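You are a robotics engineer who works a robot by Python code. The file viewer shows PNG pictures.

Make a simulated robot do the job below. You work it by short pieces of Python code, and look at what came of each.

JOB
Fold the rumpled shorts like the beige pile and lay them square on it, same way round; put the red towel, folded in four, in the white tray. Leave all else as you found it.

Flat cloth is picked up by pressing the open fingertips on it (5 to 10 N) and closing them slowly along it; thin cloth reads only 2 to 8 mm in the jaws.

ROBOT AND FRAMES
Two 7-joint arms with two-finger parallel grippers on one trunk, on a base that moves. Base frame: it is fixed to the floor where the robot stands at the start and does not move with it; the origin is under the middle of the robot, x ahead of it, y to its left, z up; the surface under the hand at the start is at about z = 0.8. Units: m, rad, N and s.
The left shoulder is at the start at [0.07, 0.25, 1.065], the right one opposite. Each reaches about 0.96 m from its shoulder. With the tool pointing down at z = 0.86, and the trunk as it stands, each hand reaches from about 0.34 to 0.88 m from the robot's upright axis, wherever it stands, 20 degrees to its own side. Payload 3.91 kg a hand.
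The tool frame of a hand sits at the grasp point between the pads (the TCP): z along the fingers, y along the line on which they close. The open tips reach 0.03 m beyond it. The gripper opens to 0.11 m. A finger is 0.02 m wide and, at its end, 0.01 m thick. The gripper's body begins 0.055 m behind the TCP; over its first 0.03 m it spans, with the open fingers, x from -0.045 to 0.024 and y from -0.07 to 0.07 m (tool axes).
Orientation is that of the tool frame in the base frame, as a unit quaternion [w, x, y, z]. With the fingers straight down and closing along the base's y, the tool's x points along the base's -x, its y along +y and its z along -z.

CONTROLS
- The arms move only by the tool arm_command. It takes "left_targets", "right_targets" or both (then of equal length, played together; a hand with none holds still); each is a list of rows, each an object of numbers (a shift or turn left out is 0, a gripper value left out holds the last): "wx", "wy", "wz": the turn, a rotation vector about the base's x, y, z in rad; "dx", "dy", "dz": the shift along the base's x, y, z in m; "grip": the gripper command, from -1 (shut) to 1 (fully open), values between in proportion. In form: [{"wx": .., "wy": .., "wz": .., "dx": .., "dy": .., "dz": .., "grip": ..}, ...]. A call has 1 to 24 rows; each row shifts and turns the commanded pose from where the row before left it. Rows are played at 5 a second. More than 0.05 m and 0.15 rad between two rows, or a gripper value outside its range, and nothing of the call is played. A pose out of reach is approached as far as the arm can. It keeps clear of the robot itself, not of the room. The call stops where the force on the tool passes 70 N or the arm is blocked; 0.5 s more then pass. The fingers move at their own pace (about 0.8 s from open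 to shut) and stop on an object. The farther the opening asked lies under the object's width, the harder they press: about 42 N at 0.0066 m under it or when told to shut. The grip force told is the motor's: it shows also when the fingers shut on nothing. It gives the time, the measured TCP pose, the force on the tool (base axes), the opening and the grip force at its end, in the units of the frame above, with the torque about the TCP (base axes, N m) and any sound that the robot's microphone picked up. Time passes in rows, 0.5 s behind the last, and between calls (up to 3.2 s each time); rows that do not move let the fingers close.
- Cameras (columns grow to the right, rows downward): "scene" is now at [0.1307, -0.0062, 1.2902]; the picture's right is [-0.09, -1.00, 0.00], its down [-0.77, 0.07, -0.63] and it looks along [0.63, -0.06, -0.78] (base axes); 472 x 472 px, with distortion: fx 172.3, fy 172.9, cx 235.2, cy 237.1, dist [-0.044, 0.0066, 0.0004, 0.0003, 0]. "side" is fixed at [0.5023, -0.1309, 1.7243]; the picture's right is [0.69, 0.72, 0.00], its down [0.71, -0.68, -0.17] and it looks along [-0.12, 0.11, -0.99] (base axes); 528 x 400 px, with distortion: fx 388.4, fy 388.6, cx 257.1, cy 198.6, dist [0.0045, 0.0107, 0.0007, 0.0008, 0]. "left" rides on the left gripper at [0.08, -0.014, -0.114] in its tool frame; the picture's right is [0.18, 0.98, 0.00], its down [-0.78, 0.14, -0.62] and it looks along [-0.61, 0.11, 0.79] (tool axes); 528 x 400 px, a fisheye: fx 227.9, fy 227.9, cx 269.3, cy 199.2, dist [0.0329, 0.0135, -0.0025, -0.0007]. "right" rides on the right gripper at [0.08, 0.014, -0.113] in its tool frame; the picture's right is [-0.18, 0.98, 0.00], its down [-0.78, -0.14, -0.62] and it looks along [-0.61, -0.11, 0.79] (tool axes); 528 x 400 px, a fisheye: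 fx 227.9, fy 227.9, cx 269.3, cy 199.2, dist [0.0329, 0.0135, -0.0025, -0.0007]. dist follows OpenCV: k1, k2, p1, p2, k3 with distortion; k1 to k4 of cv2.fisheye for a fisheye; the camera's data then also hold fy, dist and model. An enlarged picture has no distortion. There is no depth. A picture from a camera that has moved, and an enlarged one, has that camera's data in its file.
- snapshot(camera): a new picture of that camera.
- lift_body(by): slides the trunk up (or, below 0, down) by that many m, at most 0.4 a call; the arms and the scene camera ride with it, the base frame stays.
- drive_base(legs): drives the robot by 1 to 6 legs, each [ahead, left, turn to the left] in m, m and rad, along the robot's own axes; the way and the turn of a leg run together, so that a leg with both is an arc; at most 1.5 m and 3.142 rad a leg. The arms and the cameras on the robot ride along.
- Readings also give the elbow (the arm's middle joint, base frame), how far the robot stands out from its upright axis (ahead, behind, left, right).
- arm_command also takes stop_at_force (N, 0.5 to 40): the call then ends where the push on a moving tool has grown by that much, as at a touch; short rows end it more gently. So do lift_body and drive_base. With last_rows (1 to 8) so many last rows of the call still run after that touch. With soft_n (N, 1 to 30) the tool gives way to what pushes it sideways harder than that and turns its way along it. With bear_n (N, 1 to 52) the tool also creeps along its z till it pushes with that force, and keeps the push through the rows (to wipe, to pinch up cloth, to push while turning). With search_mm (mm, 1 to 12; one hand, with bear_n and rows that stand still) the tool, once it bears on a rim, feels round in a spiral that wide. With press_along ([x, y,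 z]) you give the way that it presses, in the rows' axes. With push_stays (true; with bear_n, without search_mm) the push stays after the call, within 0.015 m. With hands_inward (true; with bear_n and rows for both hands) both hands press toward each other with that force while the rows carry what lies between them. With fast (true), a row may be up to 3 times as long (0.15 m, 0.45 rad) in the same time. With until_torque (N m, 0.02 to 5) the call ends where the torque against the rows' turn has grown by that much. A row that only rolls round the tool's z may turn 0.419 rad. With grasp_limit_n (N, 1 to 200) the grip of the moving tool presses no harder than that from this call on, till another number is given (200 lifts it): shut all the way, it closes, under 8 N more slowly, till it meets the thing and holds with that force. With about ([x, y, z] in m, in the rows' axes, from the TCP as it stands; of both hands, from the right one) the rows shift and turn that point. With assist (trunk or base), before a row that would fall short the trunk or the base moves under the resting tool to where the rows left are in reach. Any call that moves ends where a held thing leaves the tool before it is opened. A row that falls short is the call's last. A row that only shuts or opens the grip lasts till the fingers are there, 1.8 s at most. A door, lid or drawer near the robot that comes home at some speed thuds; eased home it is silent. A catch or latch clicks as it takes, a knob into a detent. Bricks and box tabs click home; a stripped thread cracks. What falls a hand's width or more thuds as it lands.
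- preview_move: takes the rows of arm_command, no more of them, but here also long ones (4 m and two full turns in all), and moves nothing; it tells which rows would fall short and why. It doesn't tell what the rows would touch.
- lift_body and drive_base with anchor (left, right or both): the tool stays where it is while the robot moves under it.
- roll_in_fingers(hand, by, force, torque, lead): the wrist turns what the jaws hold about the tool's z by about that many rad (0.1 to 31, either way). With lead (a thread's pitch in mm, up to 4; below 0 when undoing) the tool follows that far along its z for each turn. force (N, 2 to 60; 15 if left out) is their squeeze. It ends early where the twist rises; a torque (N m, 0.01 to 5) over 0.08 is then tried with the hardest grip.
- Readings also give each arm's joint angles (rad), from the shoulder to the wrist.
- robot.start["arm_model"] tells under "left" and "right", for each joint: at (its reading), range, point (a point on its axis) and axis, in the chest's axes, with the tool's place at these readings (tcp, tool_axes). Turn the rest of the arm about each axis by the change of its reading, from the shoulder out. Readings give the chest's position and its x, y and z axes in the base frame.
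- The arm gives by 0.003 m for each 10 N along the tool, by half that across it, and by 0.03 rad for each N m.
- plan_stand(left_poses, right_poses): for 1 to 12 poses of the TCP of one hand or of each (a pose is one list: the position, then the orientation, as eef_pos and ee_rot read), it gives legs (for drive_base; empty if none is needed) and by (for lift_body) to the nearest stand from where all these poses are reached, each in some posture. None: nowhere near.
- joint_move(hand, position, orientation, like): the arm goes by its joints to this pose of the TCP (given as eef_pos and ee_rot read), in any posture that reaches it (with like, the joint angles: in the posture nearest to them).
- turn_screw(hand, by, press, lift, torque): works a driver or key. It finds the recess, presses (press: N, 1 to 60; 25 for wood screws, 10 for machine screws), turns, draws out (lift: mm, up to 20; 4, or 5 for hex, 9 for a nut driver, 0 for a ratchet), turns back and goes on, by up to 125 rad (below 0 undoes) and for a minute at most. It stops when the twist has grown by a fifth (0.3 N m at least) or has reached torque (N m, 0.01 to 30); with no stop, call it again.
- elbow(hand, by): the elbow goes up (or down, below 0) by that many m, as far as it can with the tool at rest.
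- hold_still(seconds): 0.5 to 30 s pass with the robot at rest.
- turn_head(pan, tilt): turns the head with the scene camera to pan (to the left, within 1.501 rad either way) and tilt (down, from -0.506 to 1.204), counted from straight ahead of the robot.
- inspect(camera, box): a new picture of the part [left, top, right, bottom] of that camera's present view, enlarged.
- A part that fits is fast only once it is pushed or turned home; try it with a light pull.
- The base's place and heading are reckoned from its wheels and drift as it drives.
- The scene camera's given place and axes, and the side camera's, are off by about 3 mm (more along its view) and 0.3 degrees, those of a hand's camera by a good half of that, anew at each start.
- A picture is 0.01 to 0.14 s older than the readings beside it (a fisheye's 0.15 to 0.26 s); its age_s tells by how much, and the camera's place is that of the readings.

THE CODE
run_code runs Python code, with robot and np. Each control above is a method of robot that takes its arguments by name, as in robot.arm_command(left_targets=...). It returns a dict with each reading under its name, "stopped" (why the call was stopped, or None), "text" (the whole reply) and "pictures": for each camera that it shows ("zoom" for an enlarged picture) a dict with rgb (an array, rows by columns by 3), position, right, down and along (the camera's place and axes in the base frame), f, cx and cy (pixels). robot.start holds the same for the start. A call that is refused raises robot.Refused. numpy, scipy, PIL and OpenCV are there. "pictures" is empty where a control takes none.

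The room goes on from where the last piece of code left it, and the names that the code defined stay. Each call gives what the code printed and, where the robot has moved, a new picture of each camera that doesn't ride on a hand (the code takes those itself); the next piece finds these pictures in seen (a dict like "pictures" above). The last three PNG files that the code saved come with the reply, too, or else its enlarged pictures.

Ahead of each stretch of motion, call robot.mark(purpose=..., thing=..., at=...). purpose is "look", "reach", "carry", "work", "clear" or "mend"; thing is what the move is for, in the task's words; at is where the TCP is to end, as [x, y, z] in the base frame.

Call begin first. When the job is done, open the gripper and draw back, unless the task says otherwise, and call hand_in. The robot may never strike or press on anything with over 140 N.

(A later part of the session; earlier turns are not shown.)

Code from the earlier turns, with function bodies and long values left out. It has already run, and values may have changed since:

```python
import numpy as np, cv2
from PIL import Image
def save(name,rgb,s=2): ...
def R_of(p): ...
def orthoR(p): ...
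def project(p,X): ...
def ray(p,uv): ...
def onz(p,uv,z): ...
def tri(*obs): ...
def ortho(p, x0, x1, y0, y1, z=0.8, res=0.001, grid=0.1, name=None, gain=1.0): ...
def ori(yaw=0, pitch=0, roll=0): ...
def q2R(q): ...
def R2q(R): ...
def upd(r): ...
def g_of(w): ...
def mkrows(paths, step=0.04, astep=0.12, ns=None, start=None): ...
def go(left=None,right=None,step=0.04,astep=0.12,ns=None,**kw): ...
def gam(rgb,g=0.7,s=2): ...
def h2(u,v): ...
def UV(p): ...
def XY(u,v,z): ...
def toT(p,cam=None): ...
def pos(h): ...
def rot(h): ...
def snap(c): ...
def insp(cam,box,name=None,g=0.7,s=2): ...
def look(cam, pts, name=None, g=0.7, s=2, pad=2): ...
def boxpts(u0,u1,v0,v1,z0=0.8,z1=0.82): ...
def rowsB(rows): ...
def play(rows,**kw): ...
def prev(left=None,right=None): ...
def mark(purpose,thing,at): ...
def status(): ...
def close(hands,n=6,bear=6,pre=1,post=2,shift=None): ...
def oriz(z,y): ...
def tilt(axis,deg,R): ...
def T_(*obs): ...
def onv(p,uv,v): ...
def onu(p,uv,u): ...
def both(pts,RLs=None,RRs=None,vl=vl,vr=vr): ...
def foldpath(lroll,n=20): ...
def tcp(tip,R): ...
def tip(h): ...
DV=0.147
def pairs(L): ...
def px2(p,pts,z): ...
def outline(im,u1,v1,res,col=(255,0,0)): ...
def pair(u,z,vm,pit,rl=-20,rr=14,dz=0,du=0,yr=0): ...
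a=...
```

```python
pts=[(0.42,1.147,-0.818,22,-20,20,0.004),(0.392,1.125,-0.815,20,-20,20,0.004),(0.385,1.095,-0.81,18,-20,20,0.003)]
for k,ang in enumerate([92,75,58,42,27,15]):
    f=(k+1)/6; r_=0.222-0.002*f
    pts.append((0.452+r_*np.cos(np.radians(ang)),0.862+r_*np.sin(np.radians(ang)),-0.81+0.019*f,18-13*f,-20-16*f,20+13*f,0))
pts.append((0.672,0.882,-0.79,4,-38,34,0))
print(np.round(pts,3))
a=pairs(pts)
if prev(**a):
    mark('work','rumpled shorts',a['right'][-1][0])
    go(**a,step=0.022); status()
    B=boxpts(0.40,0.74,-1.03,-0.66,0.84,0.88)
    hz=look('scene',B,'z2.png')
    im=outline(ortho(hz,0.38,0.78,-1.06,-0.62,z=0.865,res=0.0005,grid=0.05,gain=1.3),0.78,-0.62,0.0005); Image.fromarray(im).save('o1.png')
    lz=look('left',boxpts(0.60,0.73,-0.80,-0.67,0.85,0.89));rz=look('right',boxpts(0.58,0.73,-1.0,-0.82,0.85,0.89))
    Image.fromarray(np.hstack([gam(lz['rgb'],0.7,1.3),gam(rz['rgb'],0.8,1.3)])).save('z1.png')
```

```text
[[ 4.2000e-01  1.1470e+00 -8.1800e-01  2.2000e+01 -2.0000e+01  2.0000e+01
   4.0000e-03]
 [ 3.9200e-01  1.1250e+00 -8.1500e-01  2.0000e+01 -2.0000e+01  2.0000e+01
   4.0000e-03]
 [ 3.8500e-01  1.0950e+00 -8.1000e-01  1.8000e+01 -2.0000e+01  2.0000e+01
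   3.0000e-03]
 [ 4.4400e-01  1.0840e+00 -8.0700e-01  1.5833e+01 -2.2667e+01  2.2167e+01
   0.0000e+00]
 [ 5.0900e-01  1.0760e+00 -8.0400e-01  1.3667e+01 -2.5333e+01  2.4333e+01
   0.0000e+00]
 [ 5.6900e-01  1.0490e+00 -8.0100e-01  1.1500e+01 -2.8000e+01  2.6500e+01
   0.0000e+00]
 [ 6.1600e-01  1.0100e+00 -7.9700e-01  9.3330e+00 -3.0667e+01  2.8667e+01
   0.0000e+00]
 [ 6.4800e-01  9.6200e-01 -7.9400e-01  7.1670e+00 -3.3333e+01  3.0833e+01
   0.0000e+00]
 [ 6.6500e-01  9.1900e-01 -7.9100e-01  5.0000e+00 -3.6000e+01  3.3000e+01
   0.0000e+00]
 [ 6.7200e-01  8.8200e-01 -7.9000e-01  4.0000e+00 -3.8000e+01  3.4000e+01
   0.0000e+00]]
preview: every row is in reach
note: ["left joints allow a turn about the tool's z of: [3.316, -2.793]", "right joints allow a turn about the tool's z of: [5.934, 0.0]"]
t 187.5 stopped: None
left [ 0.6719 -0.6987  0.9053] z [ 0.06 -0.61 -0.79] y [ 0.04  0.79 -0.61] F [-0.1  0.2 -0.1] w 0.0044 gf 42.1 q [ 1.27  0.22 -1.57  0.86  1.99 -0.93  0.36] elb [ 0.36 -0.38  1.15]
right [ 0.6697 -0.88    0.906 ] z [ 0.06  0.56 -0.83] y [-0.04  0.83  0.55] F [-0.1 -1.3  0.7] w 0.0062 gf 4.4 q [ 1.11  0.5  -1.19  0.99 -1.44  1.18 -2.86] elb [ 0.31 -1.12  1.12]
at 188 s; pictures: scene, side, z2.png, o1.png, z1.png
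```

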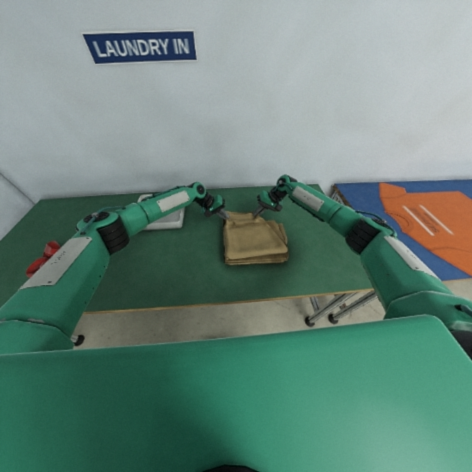

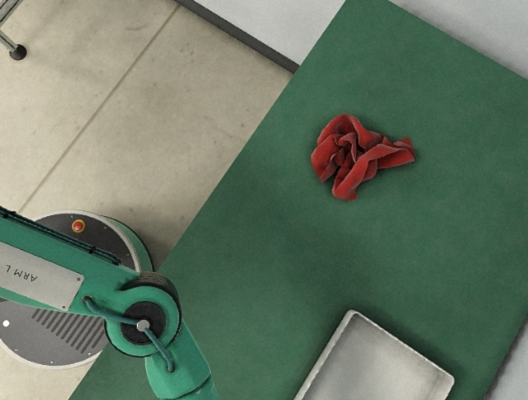

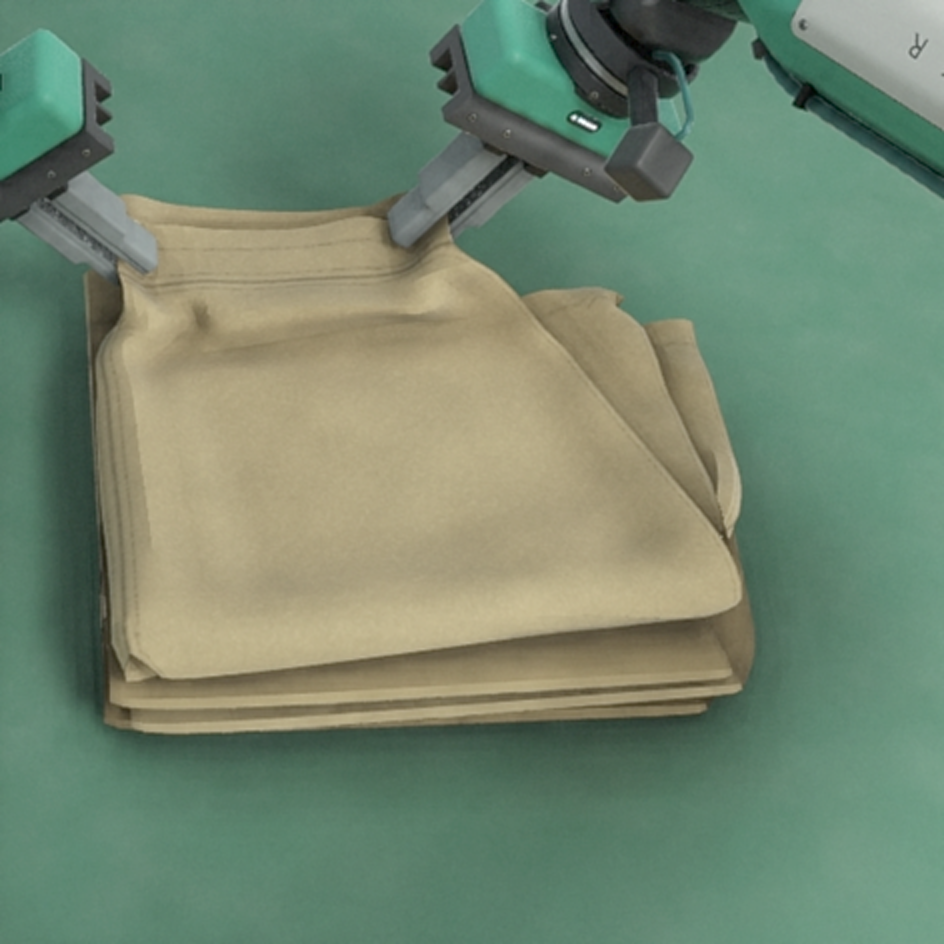

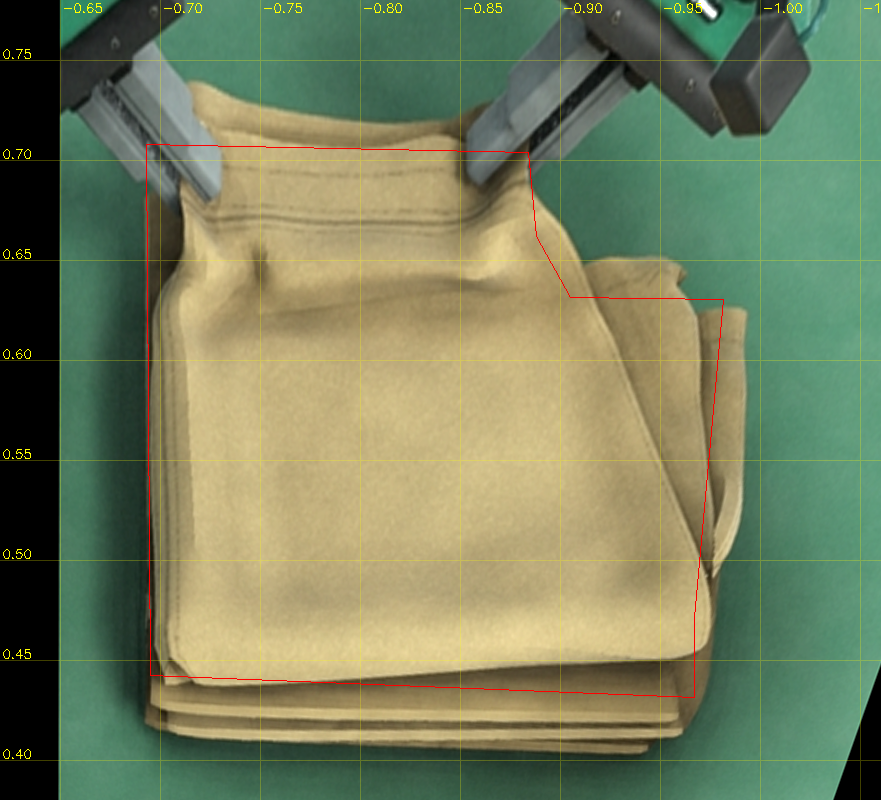

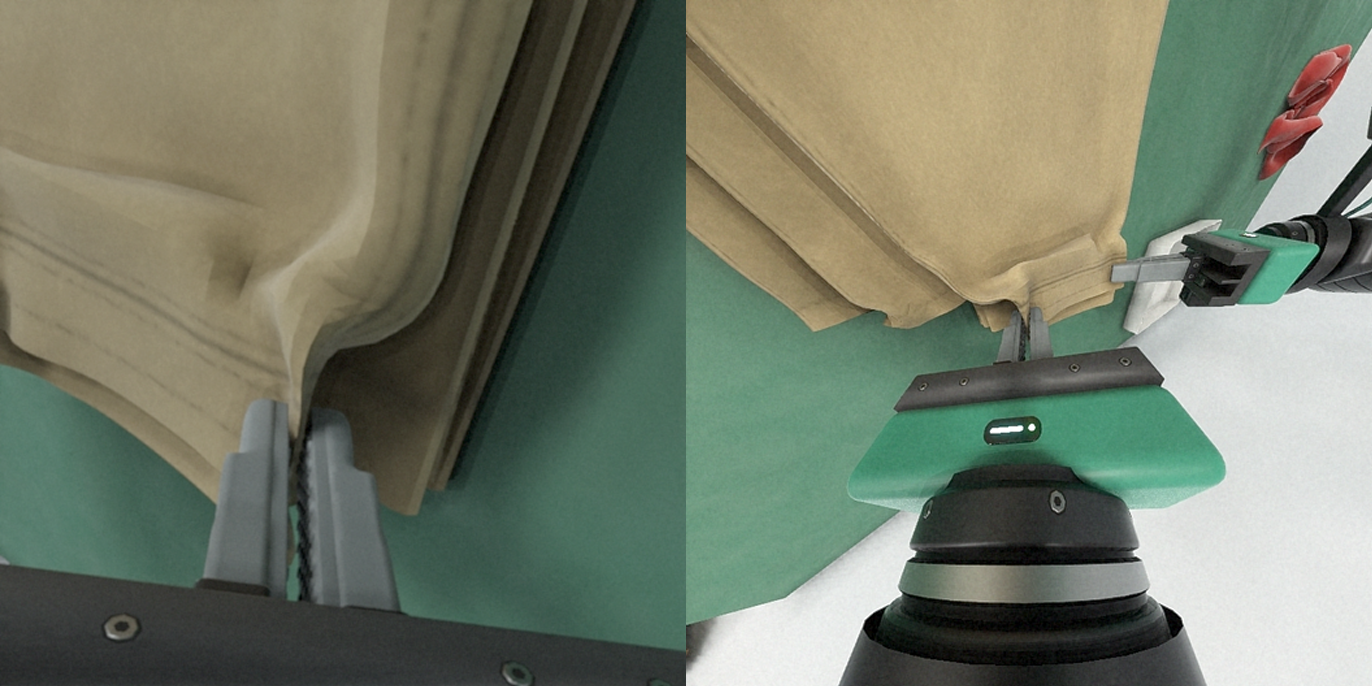

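```python
a=pairs([(0.678,0.865,-0.79,6,-42,36,0)])
mark('carry','rumpled shorts',a['right'][-1][0])
go(**a,step=0.007); status()
pl,pr=pos('left'),pos('right'); gw=g_of(0.017)
zl=rot('left').as_matrix()[:,2]; zr=rot('right').as_matrix()[:,2]
Lp=[(pl+[0,0.002,0.001],None,gw),(pl+[0,0.03,0.012],None,gw),(pl+[0,0.05,0.04],None,gw),([0.62,-0.58,0.99],ori(0,8,-25),gw)]
Rp=[(pr+[0,-0.002,0.001],None,gw),(pr+[0,-0.032,0.014],None,gw),(pr+[0,-0.052,0.045],ori(-4,6,33),gw),([0.62,-1.0,0.99],ori(-12,8,22),gw)]
if prev(left=Lp,right=Rp):
    mark('clear','rumpled shorts',Rp[-1][0])
    go(left=Lp,right=Rp,step=[0.01,0.01,0.016,0.035],ns=[3,0,0,0]); status()
    B=boxpts(0.40,0.74,-1.03,-0.66,0.84,0.88)
    hz=look('scene',B,'z2.png')
    lz=look('left',boxpts(0.56,0.73,-0.92,-0.67,0.85,0.89));rz=look('right',boxpts(0.56,0.73,-1.0,-0.72,0.85,0.89))
    Image.fromarray(np.hstack([gam(lz['rgb'],0.7,1.3),gam(rz['rgb'],0.8,1.3)])).save('z1.png')
```

```text
note: ["left joints allow a turn about the tool's z of: [3.142, -2.967]", "right joints allow a turn about the tool's z of: [6.109, 0.0]"]
t 188.7 stopped: None
left [ 0.6762 -0.6962  0.8873] z [ 0.08 -0.67 -0.74] y [ 0.06  0.74 -0.67] F [ 0.   0.5 -0.1] w 0.0044 gf 42.3 q [ 1.21  0.22 -1.51  0.8   2.02 -0.9   0.23] elb [ 0.35 -0.38  1.13]
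right [ 0.6757 -0.8816  0.8899] z [ 0.08  0.58 -0.81] y [-0.06  0.81  0.58] F [-0.  -1.4  0.5] w 0.0062 gf 4.9 q [ 1.08  0.48 -1.17  0.93 -1.42  1.15 -2.94] elb [ 0.31 -1.12  1.11]
preview: every row is in reach
note: ["left joints allow a turn about the tool's z of: [3.665, -2.793]", "right joints allow a turn about the tool's z of: [5.411, -0.524]"]
t 193.2 stopped: None
left [ 0.6194 -0.5798  0.9906] z [ 0.12 -0.42 -0.9 ] y [ 0.06  0.91 -0.42] F [-0.  -0.2  0. ] w 0.017 gf 0.1 q [ 1.49  0.57 -1.72  1.38  1.78 -0.97  0.68] elb [ 0.33 -0.25  1.24]
right [ 0.6189 -1.0002  0.9905] z [ 0.21  0.34 -0.92] y [0.14 0.92 0.38] F [-0.6 -1.1  0.1] w 0.0172 gf 0.1 q [ 1.18  0.86 -1.23  1.44 -1.63  1.21 -2.46] elb [ 0.25 -1.24  1.17]
at 193 s; pictures: scene, side, z2.png, z1.png
```

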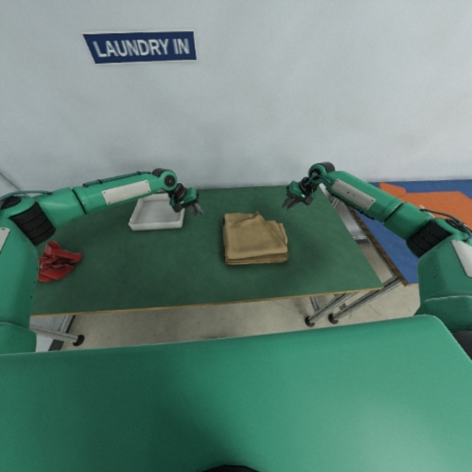

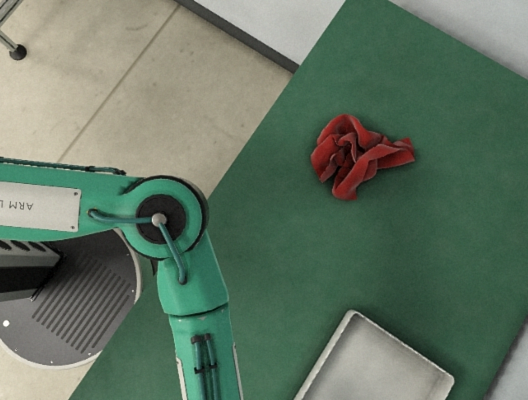

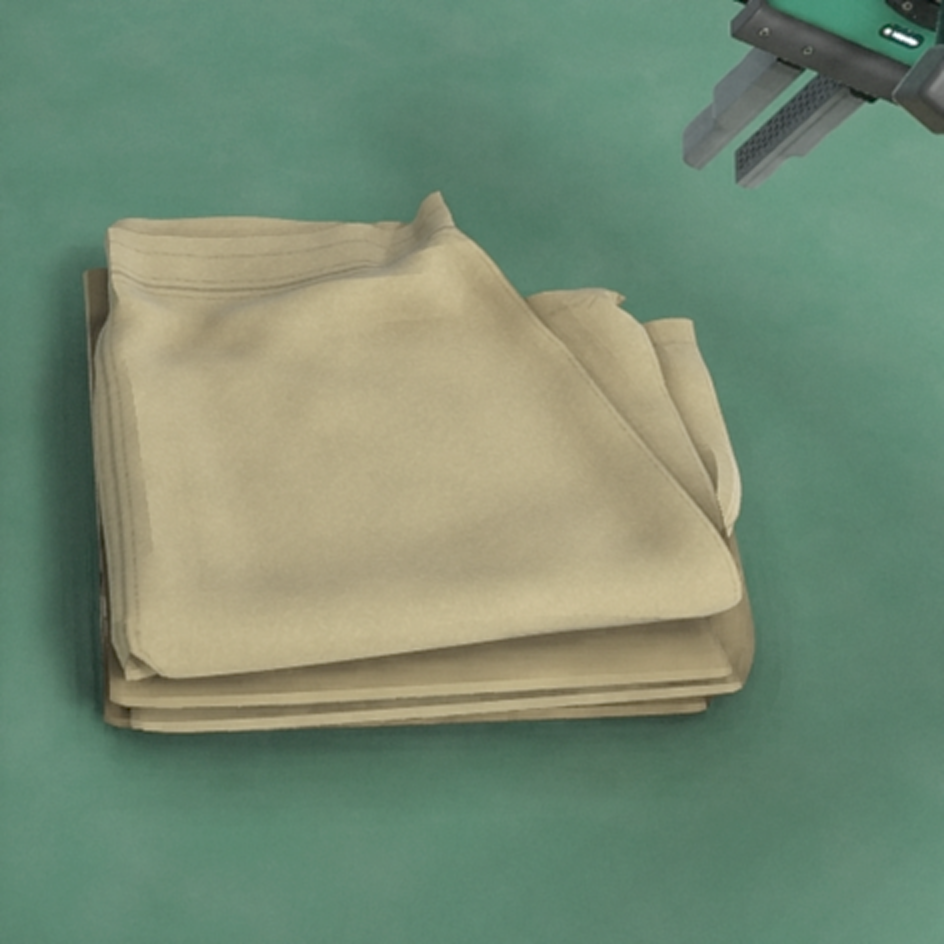

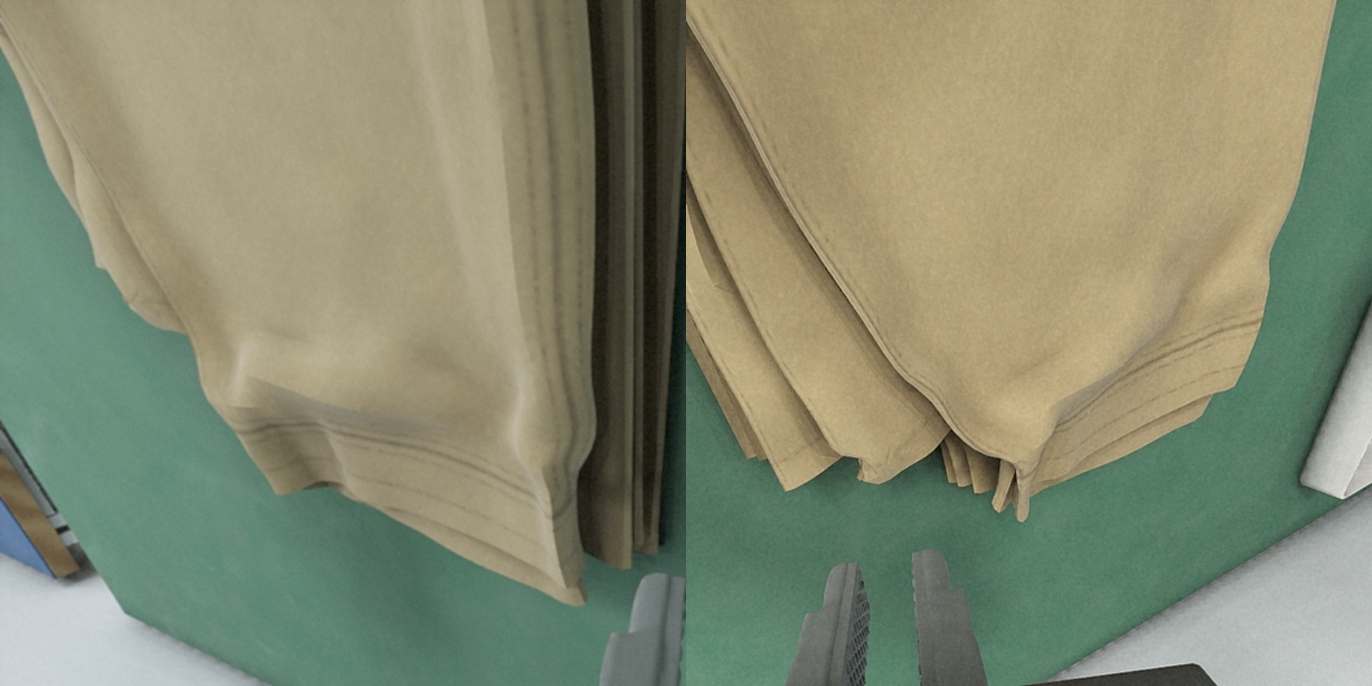

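```python
def h13(u,v,off=0): return [((u-off)+0.5)/1.3-0.5,(v+0.5)/1.3-0.5]
print('outer corner',tri((hz,h2(438,192)),(lz,h13(277,495)),(rz,h13(1024,520,686))))
print('left corner outer panel',tri((hz,h2(108,232)),(lz,h13(568,590)),(rz,h13(1234,385,686))))
print('left corner inner panel',tri((hz,h2(118,220)),(lz,h13(583,605)),(rz,h13(1200,418,686))))
print('band seam at side',tri((hz,h2(455,226)),(lz,h13(240,432)),(rz,h13(1018,465,686))))
rz=look('right',boxpts(0.62,0.72,-0.92,-0.80,0.85,0.90),'z1.png',g=0.8); hz2=look('scene',boxpts(0.60,0.72,-0.92,-0.68,0.85,0.90),'z2.png')
```

```text
outer corner (array([ 0.7131, -0.8795,  0.877 ]), [0.0009, 0.0077, 0.0085])
left corner outer panel (array([ 0.71  , -0.7053,  0.8649]), [0.0009, 0.0071, 0.0076])
left corner inner panel (array([ 0.7339, -0.7105,  0.848 ]), [0.0027, 0.0045, 0.0067])
band seam at side (array([ 0.6761, -0.8814,  0.883 ]), [0.0041, 0.0093, 0.0133])
at 193 s; pictures: z1.png, z2.png
```

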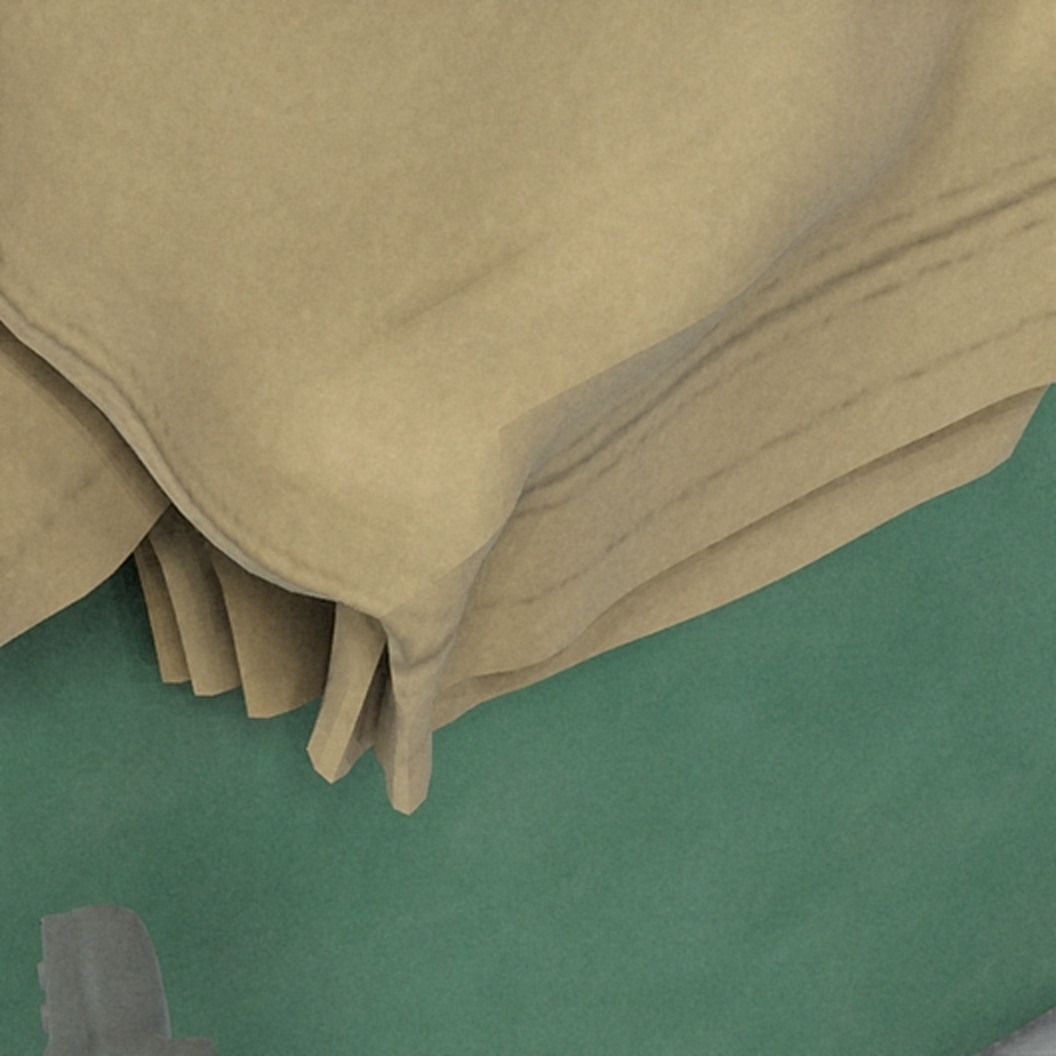

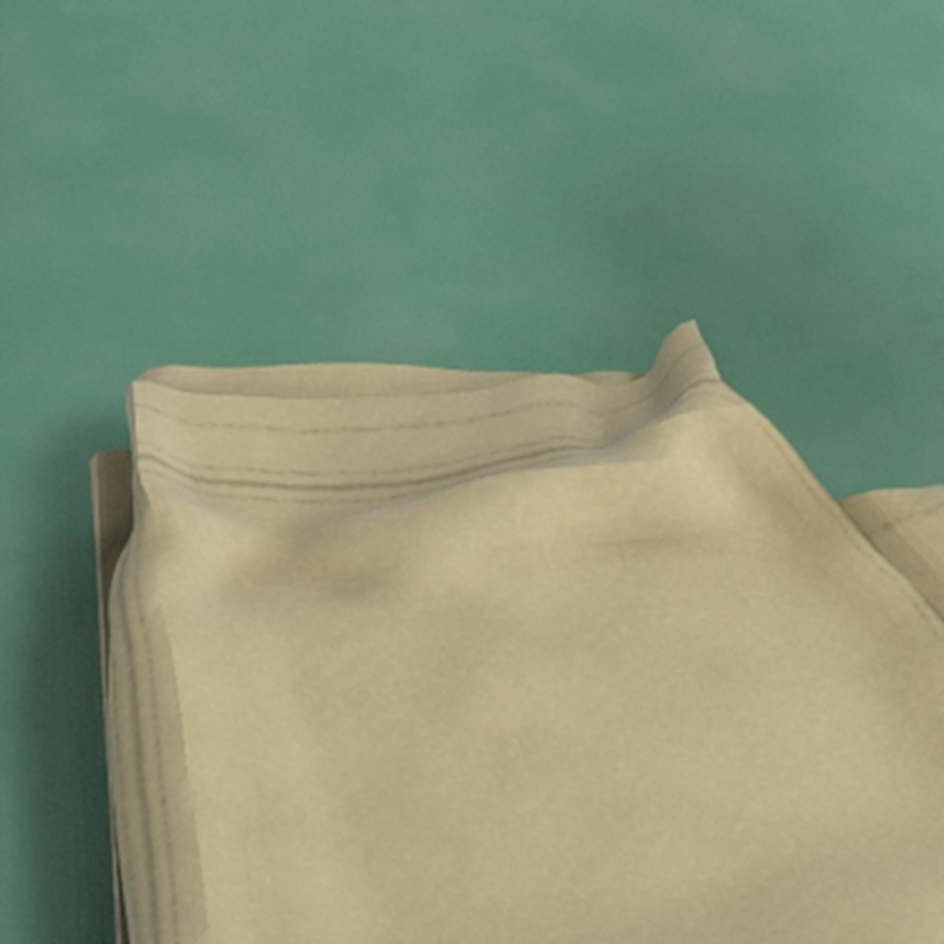

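```python
R1=ori(-10,0,25); R2=ori(-6,0,6)
Rp=[(tcp([0.683,-0.86,0.925],R1),R1,-1),(tcp([0.686,-0.835,0.885],R1),R1,-1),(tcp([0.687,-0.838,0.862],R1),R1,-1),(tcp([0.687,-0.858,0.859],R1),R1,-1),(tcp([0.687,-0.872,0.857],R2),R2,-1)]
if prev(right=Rp):
    mark('work','rumpled shorts',Rp[-1][0])
    go(right=Rp,step=[0.035,0.02,0.012,0.008,0.006]); status()
    go(right=[(pos('right')+[0,0,-0.018],None,None)],step=0.003,stop_at_force=6); status()
    rz=look('right',boxpts(0.62,0.72,-0.92,-0.80,0.84,0.87),'z1.png',g=0.8)
```

```text
preview: every row is in reach
note: ["right joints allow a turn about the tool's z of: [5.585, -0.349]"]
t 197.4 stopped: None
left [ 0.619  -0.5788  0.9905] z [ 0.12 -0.42 -0.9 ] y [ 0.06  0.91 -0.42] F [0.1 0.2 0. ] w 0.017 gf 0.0 q [ 1.49  0.57 -1.72  1.39  1.78 -0.97  0.68] elb [ 0.33 -0.25  1.24]
right [ 0.6867 -0.8751  0.886 ] z [ 0.02  0.1  -0.99] y [0.1  0.99 0.11] F [-0.4 -0.6  0.6] w 0.0 gf 32.2 q [ 1.25  0.33 -1.44  0.84 -1.73  1.32 -2.54] elb [ 0.35 -1.06  1.15]
STOPPED: stopped in row 4 (right hand): the force on the tool changed by as much as was asked; the commanded pose now lies on the row's line, as far along as the tool got
note: ["right joints allow a turn about the tool's z of: [5.585, -0.349]", "stopped in row 4 (right hand): the force on the tool changed by as much as was asked; the commanded pose now lies on the row's line, as far along as the tool got"]
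t 198.8 stopped: stopped in row 4 (right hand): the force on the tool changed by as much as was asked; the commanded pose now lies on the row's line, as far along as the tool got
left [ 0.6187 -0.5789  0.9906] z [ 0.12 -0.42 -0.9 ] y [ 0.06  0.91 -0.42] F [0.2 0.1 0.1] w 0.017 gf 0.1 q [ 1.49  0.57 -1.72  1.38  1.78 -0.97  0.68] elb [ 0.33 -0.25  1.24]
right [ 0.6874 -0.8754  0.8816] z [ 0.02  0.1  -0.99] y [0.1  0.99 0.1 ] F [-0.2  0.1  2.9] w 0.0 gf 33.0 q [ 1.24  0.32 -1.44  0.82 -1.73  1.31 -2.54] elb [ 0.35 -1.06  1.15]
at 199 s; pictures: scene, side, z1.png
```

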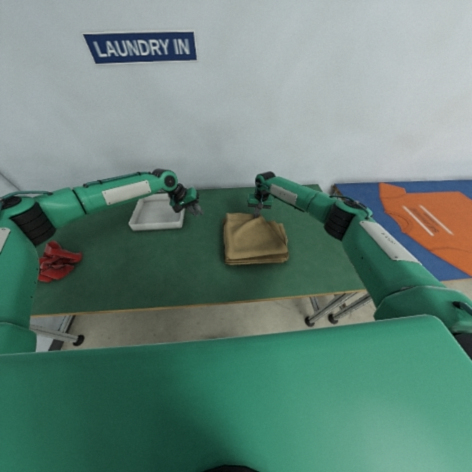

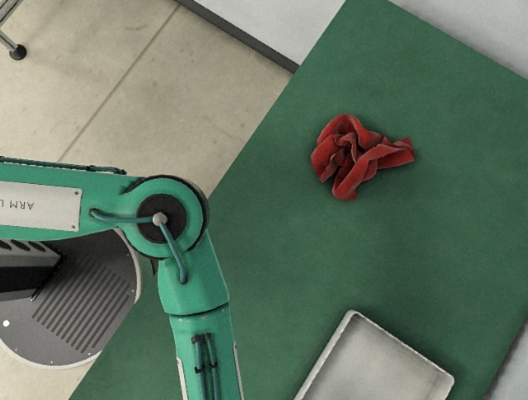

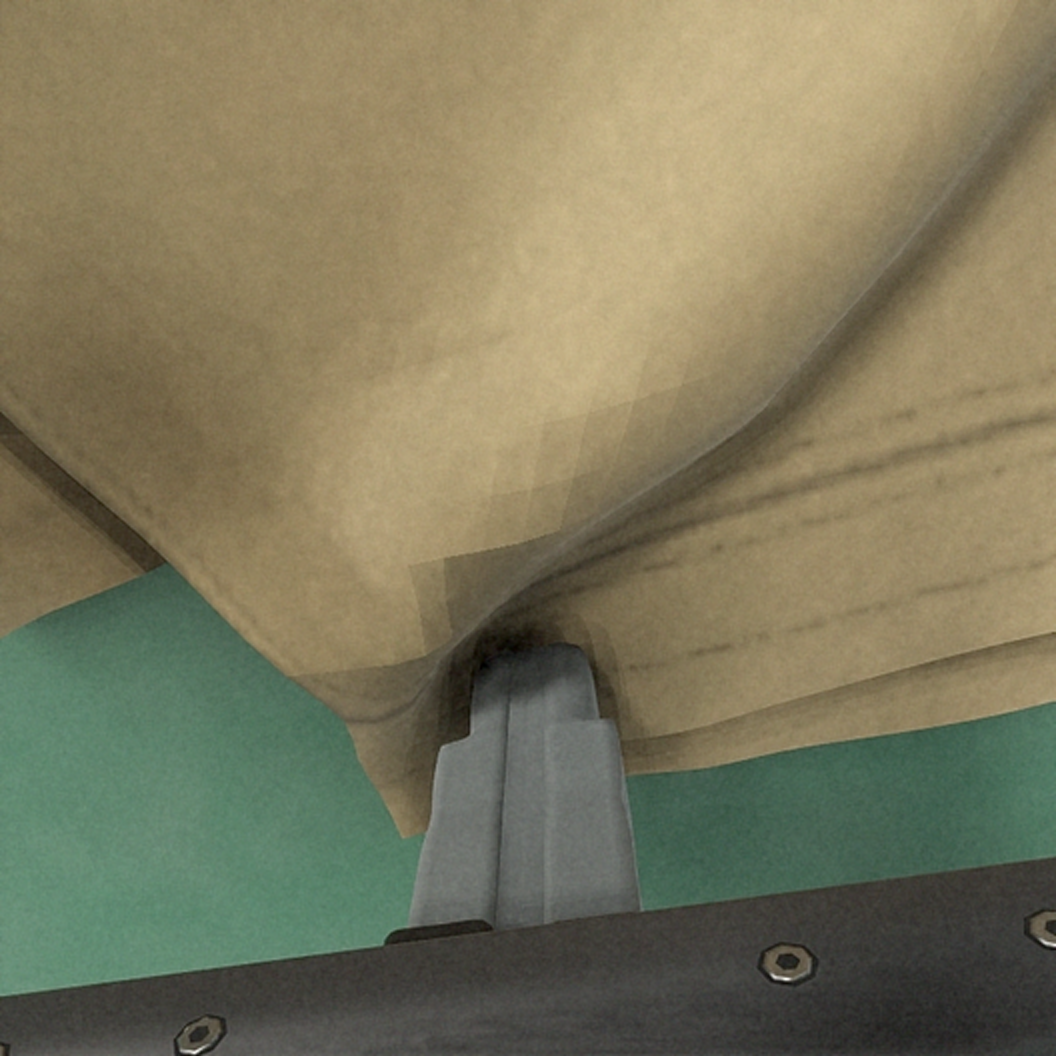

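```python
B=boxpts(0.40,0.74,-1.03,-0.66,0.84,0.88)
hz=look('scene',B,'z2.png')
im=outline(ortho(hz,0.38,0.78,-1.06,-0.62,z=0.86,res=0.0005,grid=0.05,gain=1.3),0.78,-0.62,0.0005); Image.fromarray(im).save('o1.png')
lz=look('left',boxpts(0.60,0.73,-0.92,-0.67,0.85,0.89),'z1.png')
```

```text
at 199 s; pictures: z2.png, o1.png, z1.png
```

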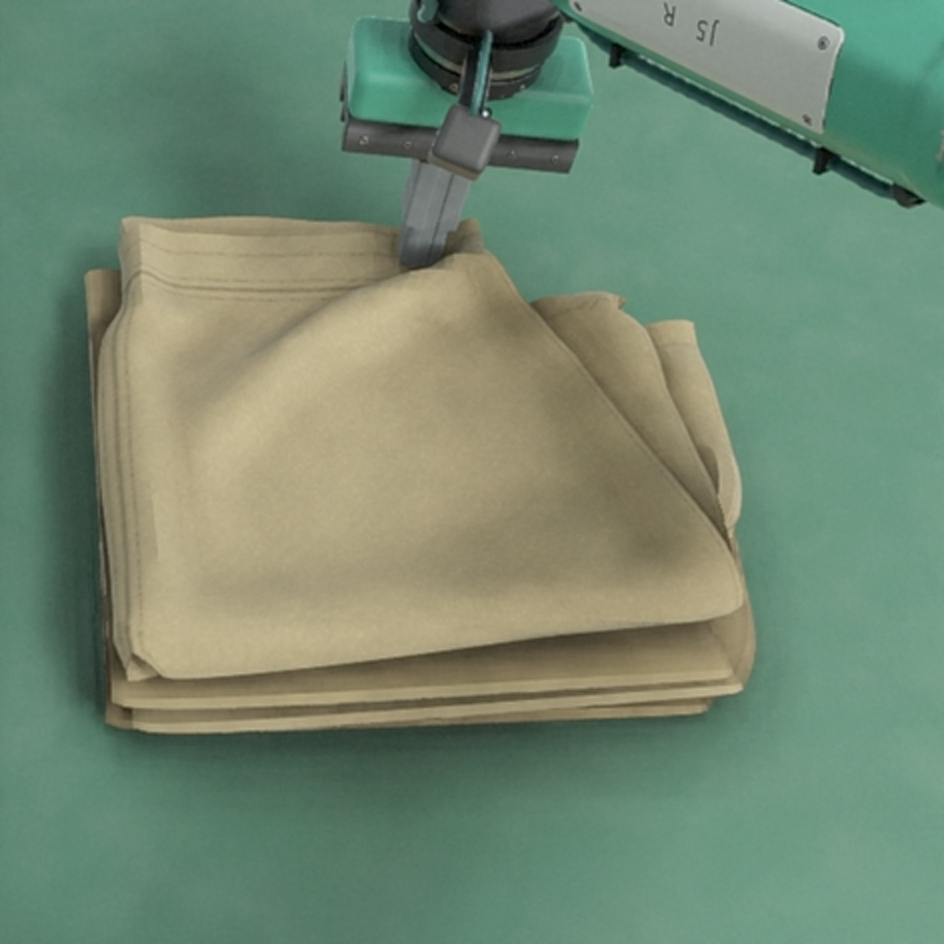

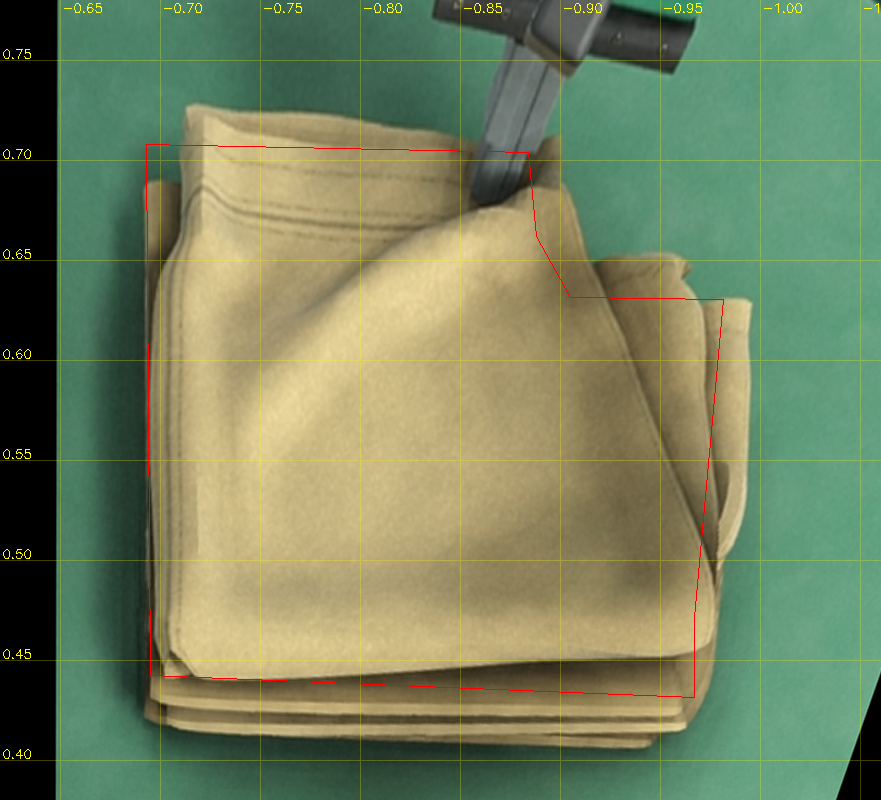

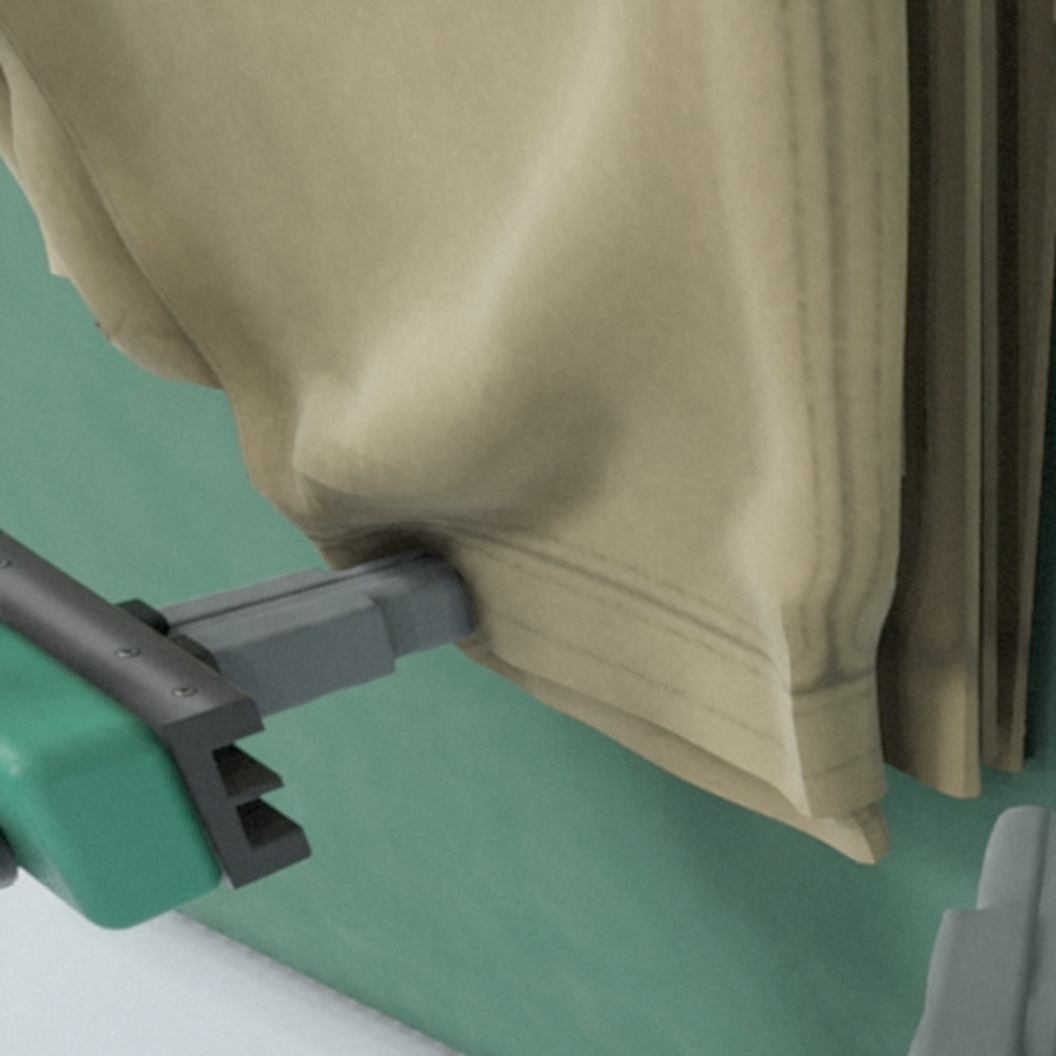

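```python
p=pos('right')
mark('mend','rumpled shorts',p+[0.007,0.013,0])
go(right=[(p+[0.007,0.013,0.0003],None,None)],step=0.004); status()
p=pos('right')
mark('clear','rumpled shorts',[0.56,-0.98,1.02])
go(right=[(p+[0,0,0.03],None,None),([0.62,-0.95,0.99],ori(-12,5,12),g_of(0.03))],step=[0.012,0.035]); status()
hz=look('scene',B,'z2.png')
im=outline(ortho(hz,0.38,0.78,-1.06,-0.62,z=0.86,res=0.0005,grid=0.05,gain=1.3),0.78,-0.62,0.0005); Image.fromarray(im).save('o1.png')
lz=look('left',boxpts(0.56,0.73,-0.92,-0.67,0.85,0.89));rz=look('right',boxpts(0.56,0.73,-1.0,-0.72,0.85,0.89))
Image.fromarray(np.hstack([gam(lz['rgb'],0.7,1.3),gam(rz['rgb'],0.8,1.3)])).save('z1.png')
```

```text
note: ["right joints allow a turn about the tool's z of: [5.585, -0.349]"]
t 199.9 stopped: None
left [ 0.6188 -0.579   0.9906] z [ 0.12 -0.42 -0.9 ] y [ 0.06  0.91 -0.42] F [ 0.2 -0.   0.1] w 0.017 gf 0.1 q [ 1.49  0.57 -1.72  1.39  1.78 -0.97  0.68] elb [ 0.33 -0.25  1.24]
right [ 0.6933 -0.8634  0.8811] z [ 0.01  0.1  -0.99] y [0.1  0.99 0.1 ] F [-0.4 -1.7  2.8] w 0.0 gf 32.6 q [ 1.25  0.28 -1.44  0.77 -1.73  1.31 -2.56] elb [ 0.36 -1.04  1.15]
note: ["right joints allow a turn about the tool's z of: [5.236, -0.698]"]
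t 202.4 stopped: None
left [ 0.6192 -0.5795  0.9905] z [ 0.12 -0.42 -0.9 ] y [ 0.06  0.91 -0.42] F [ 0.2 -0.2 -0.2] w 0.017 gf 0.0 q [ 1.49  0.57 -1.72  1.38  1.78 -0.97  0.68] elb [ 0.33 -0.25  1.24]
right [ 0.6202 -0.95    0.9901] z [ 0.13  0.19 -0.97] y [0.19 0.96 0.21] F [-0.   0.3 -0.2] w 0.0298 gf 0.0 q [ 1.29  0.73 -1.37  1.42 -1.71  1.33 -2.27] elb [ 0.29 -1.2   1.19]
at 202 s; pictures: scene, side, z2.png, o1.png, z1.png
```

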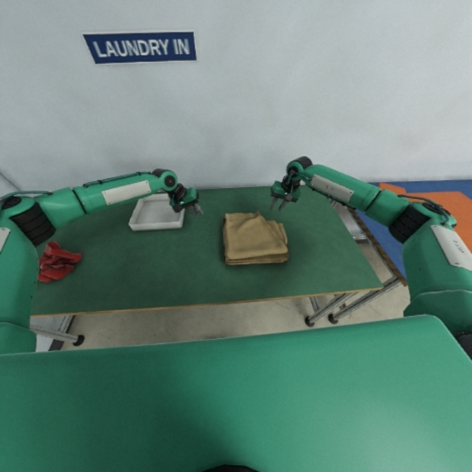

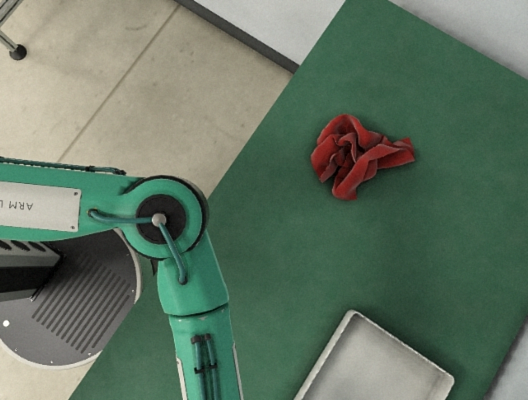

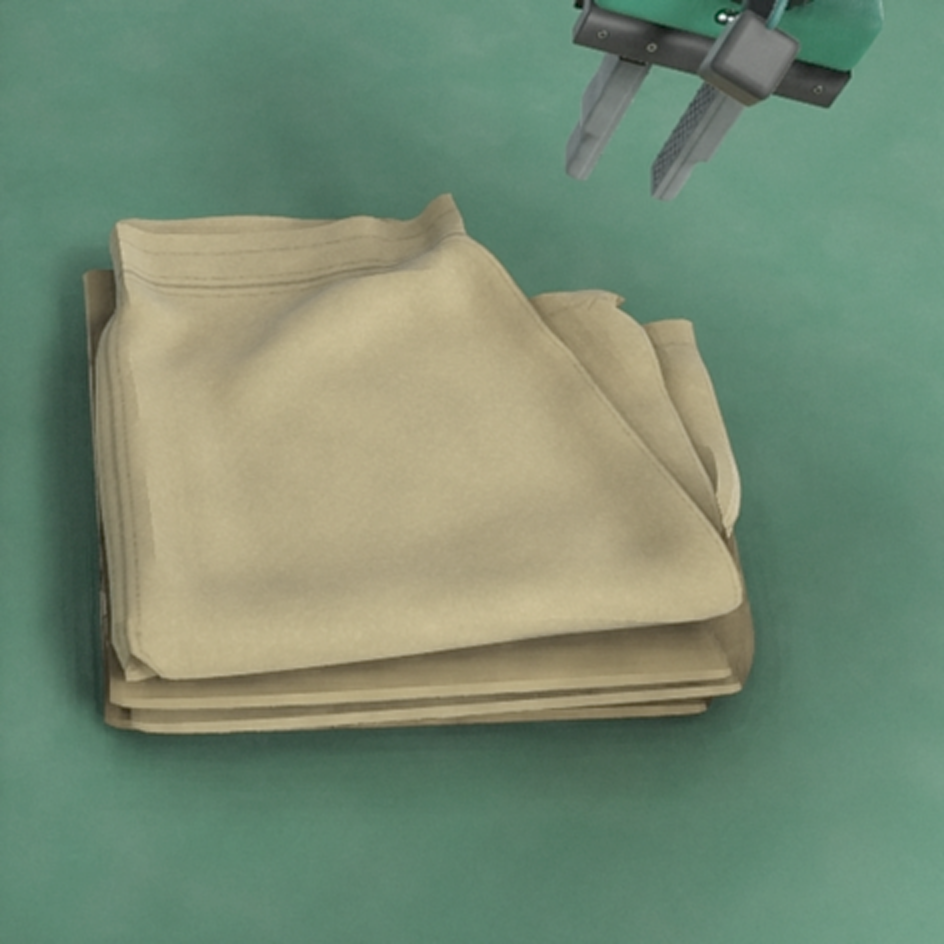

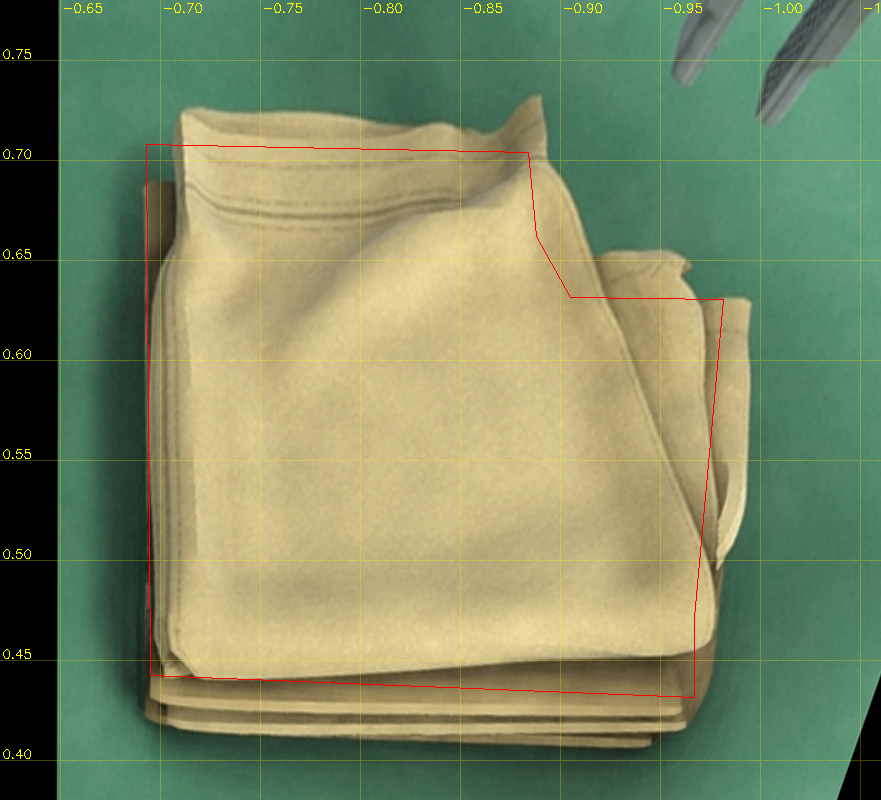

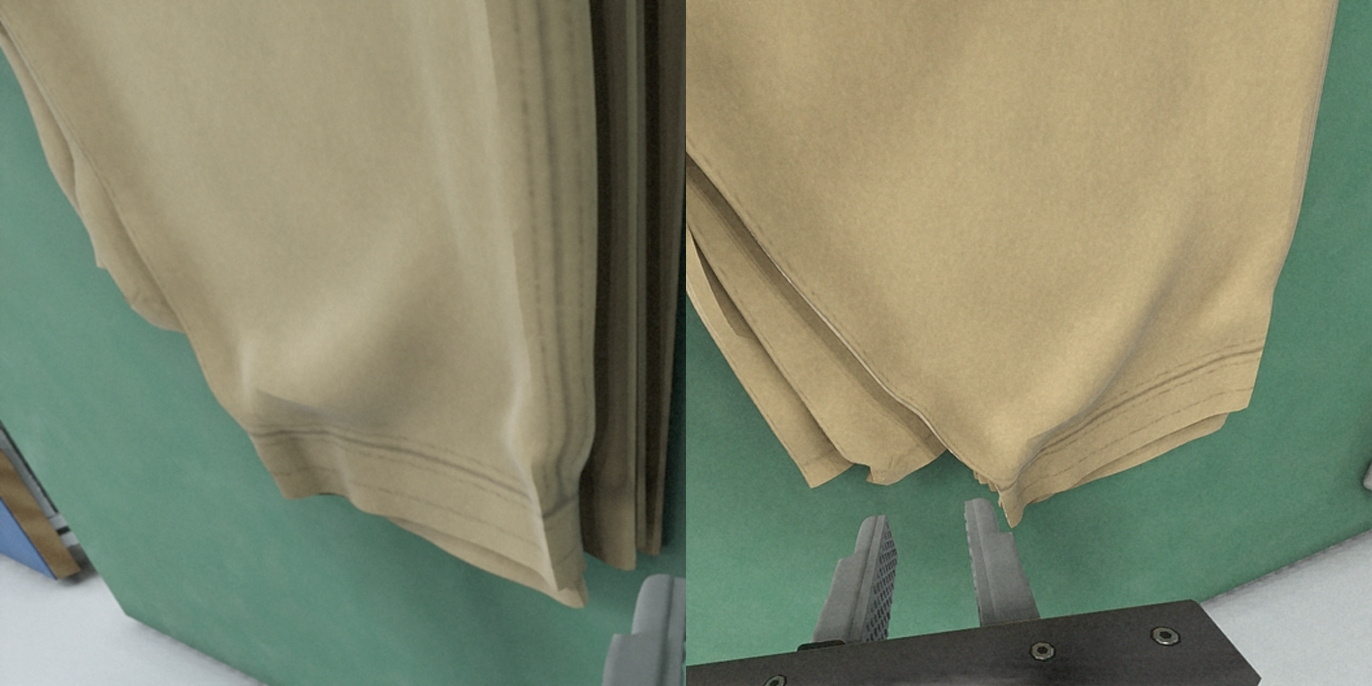

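```python
shorts_done=hz
TB=boxpts(0.40,0.67,-0.02,0.26,0.8,0.85)
sz=look('side',TB,'z1.png',g=0.6); hz=look('scene',TB,'z2.png',g=0.6)
ortho(sz,0.38,0.68,-0.03,0.27,z=0.815,res=0.0003,grid=0.05,gain=1.6,name='o1.png')
```

```text
at 202 s; pictures: z1.png, z2.png, o1.png
```

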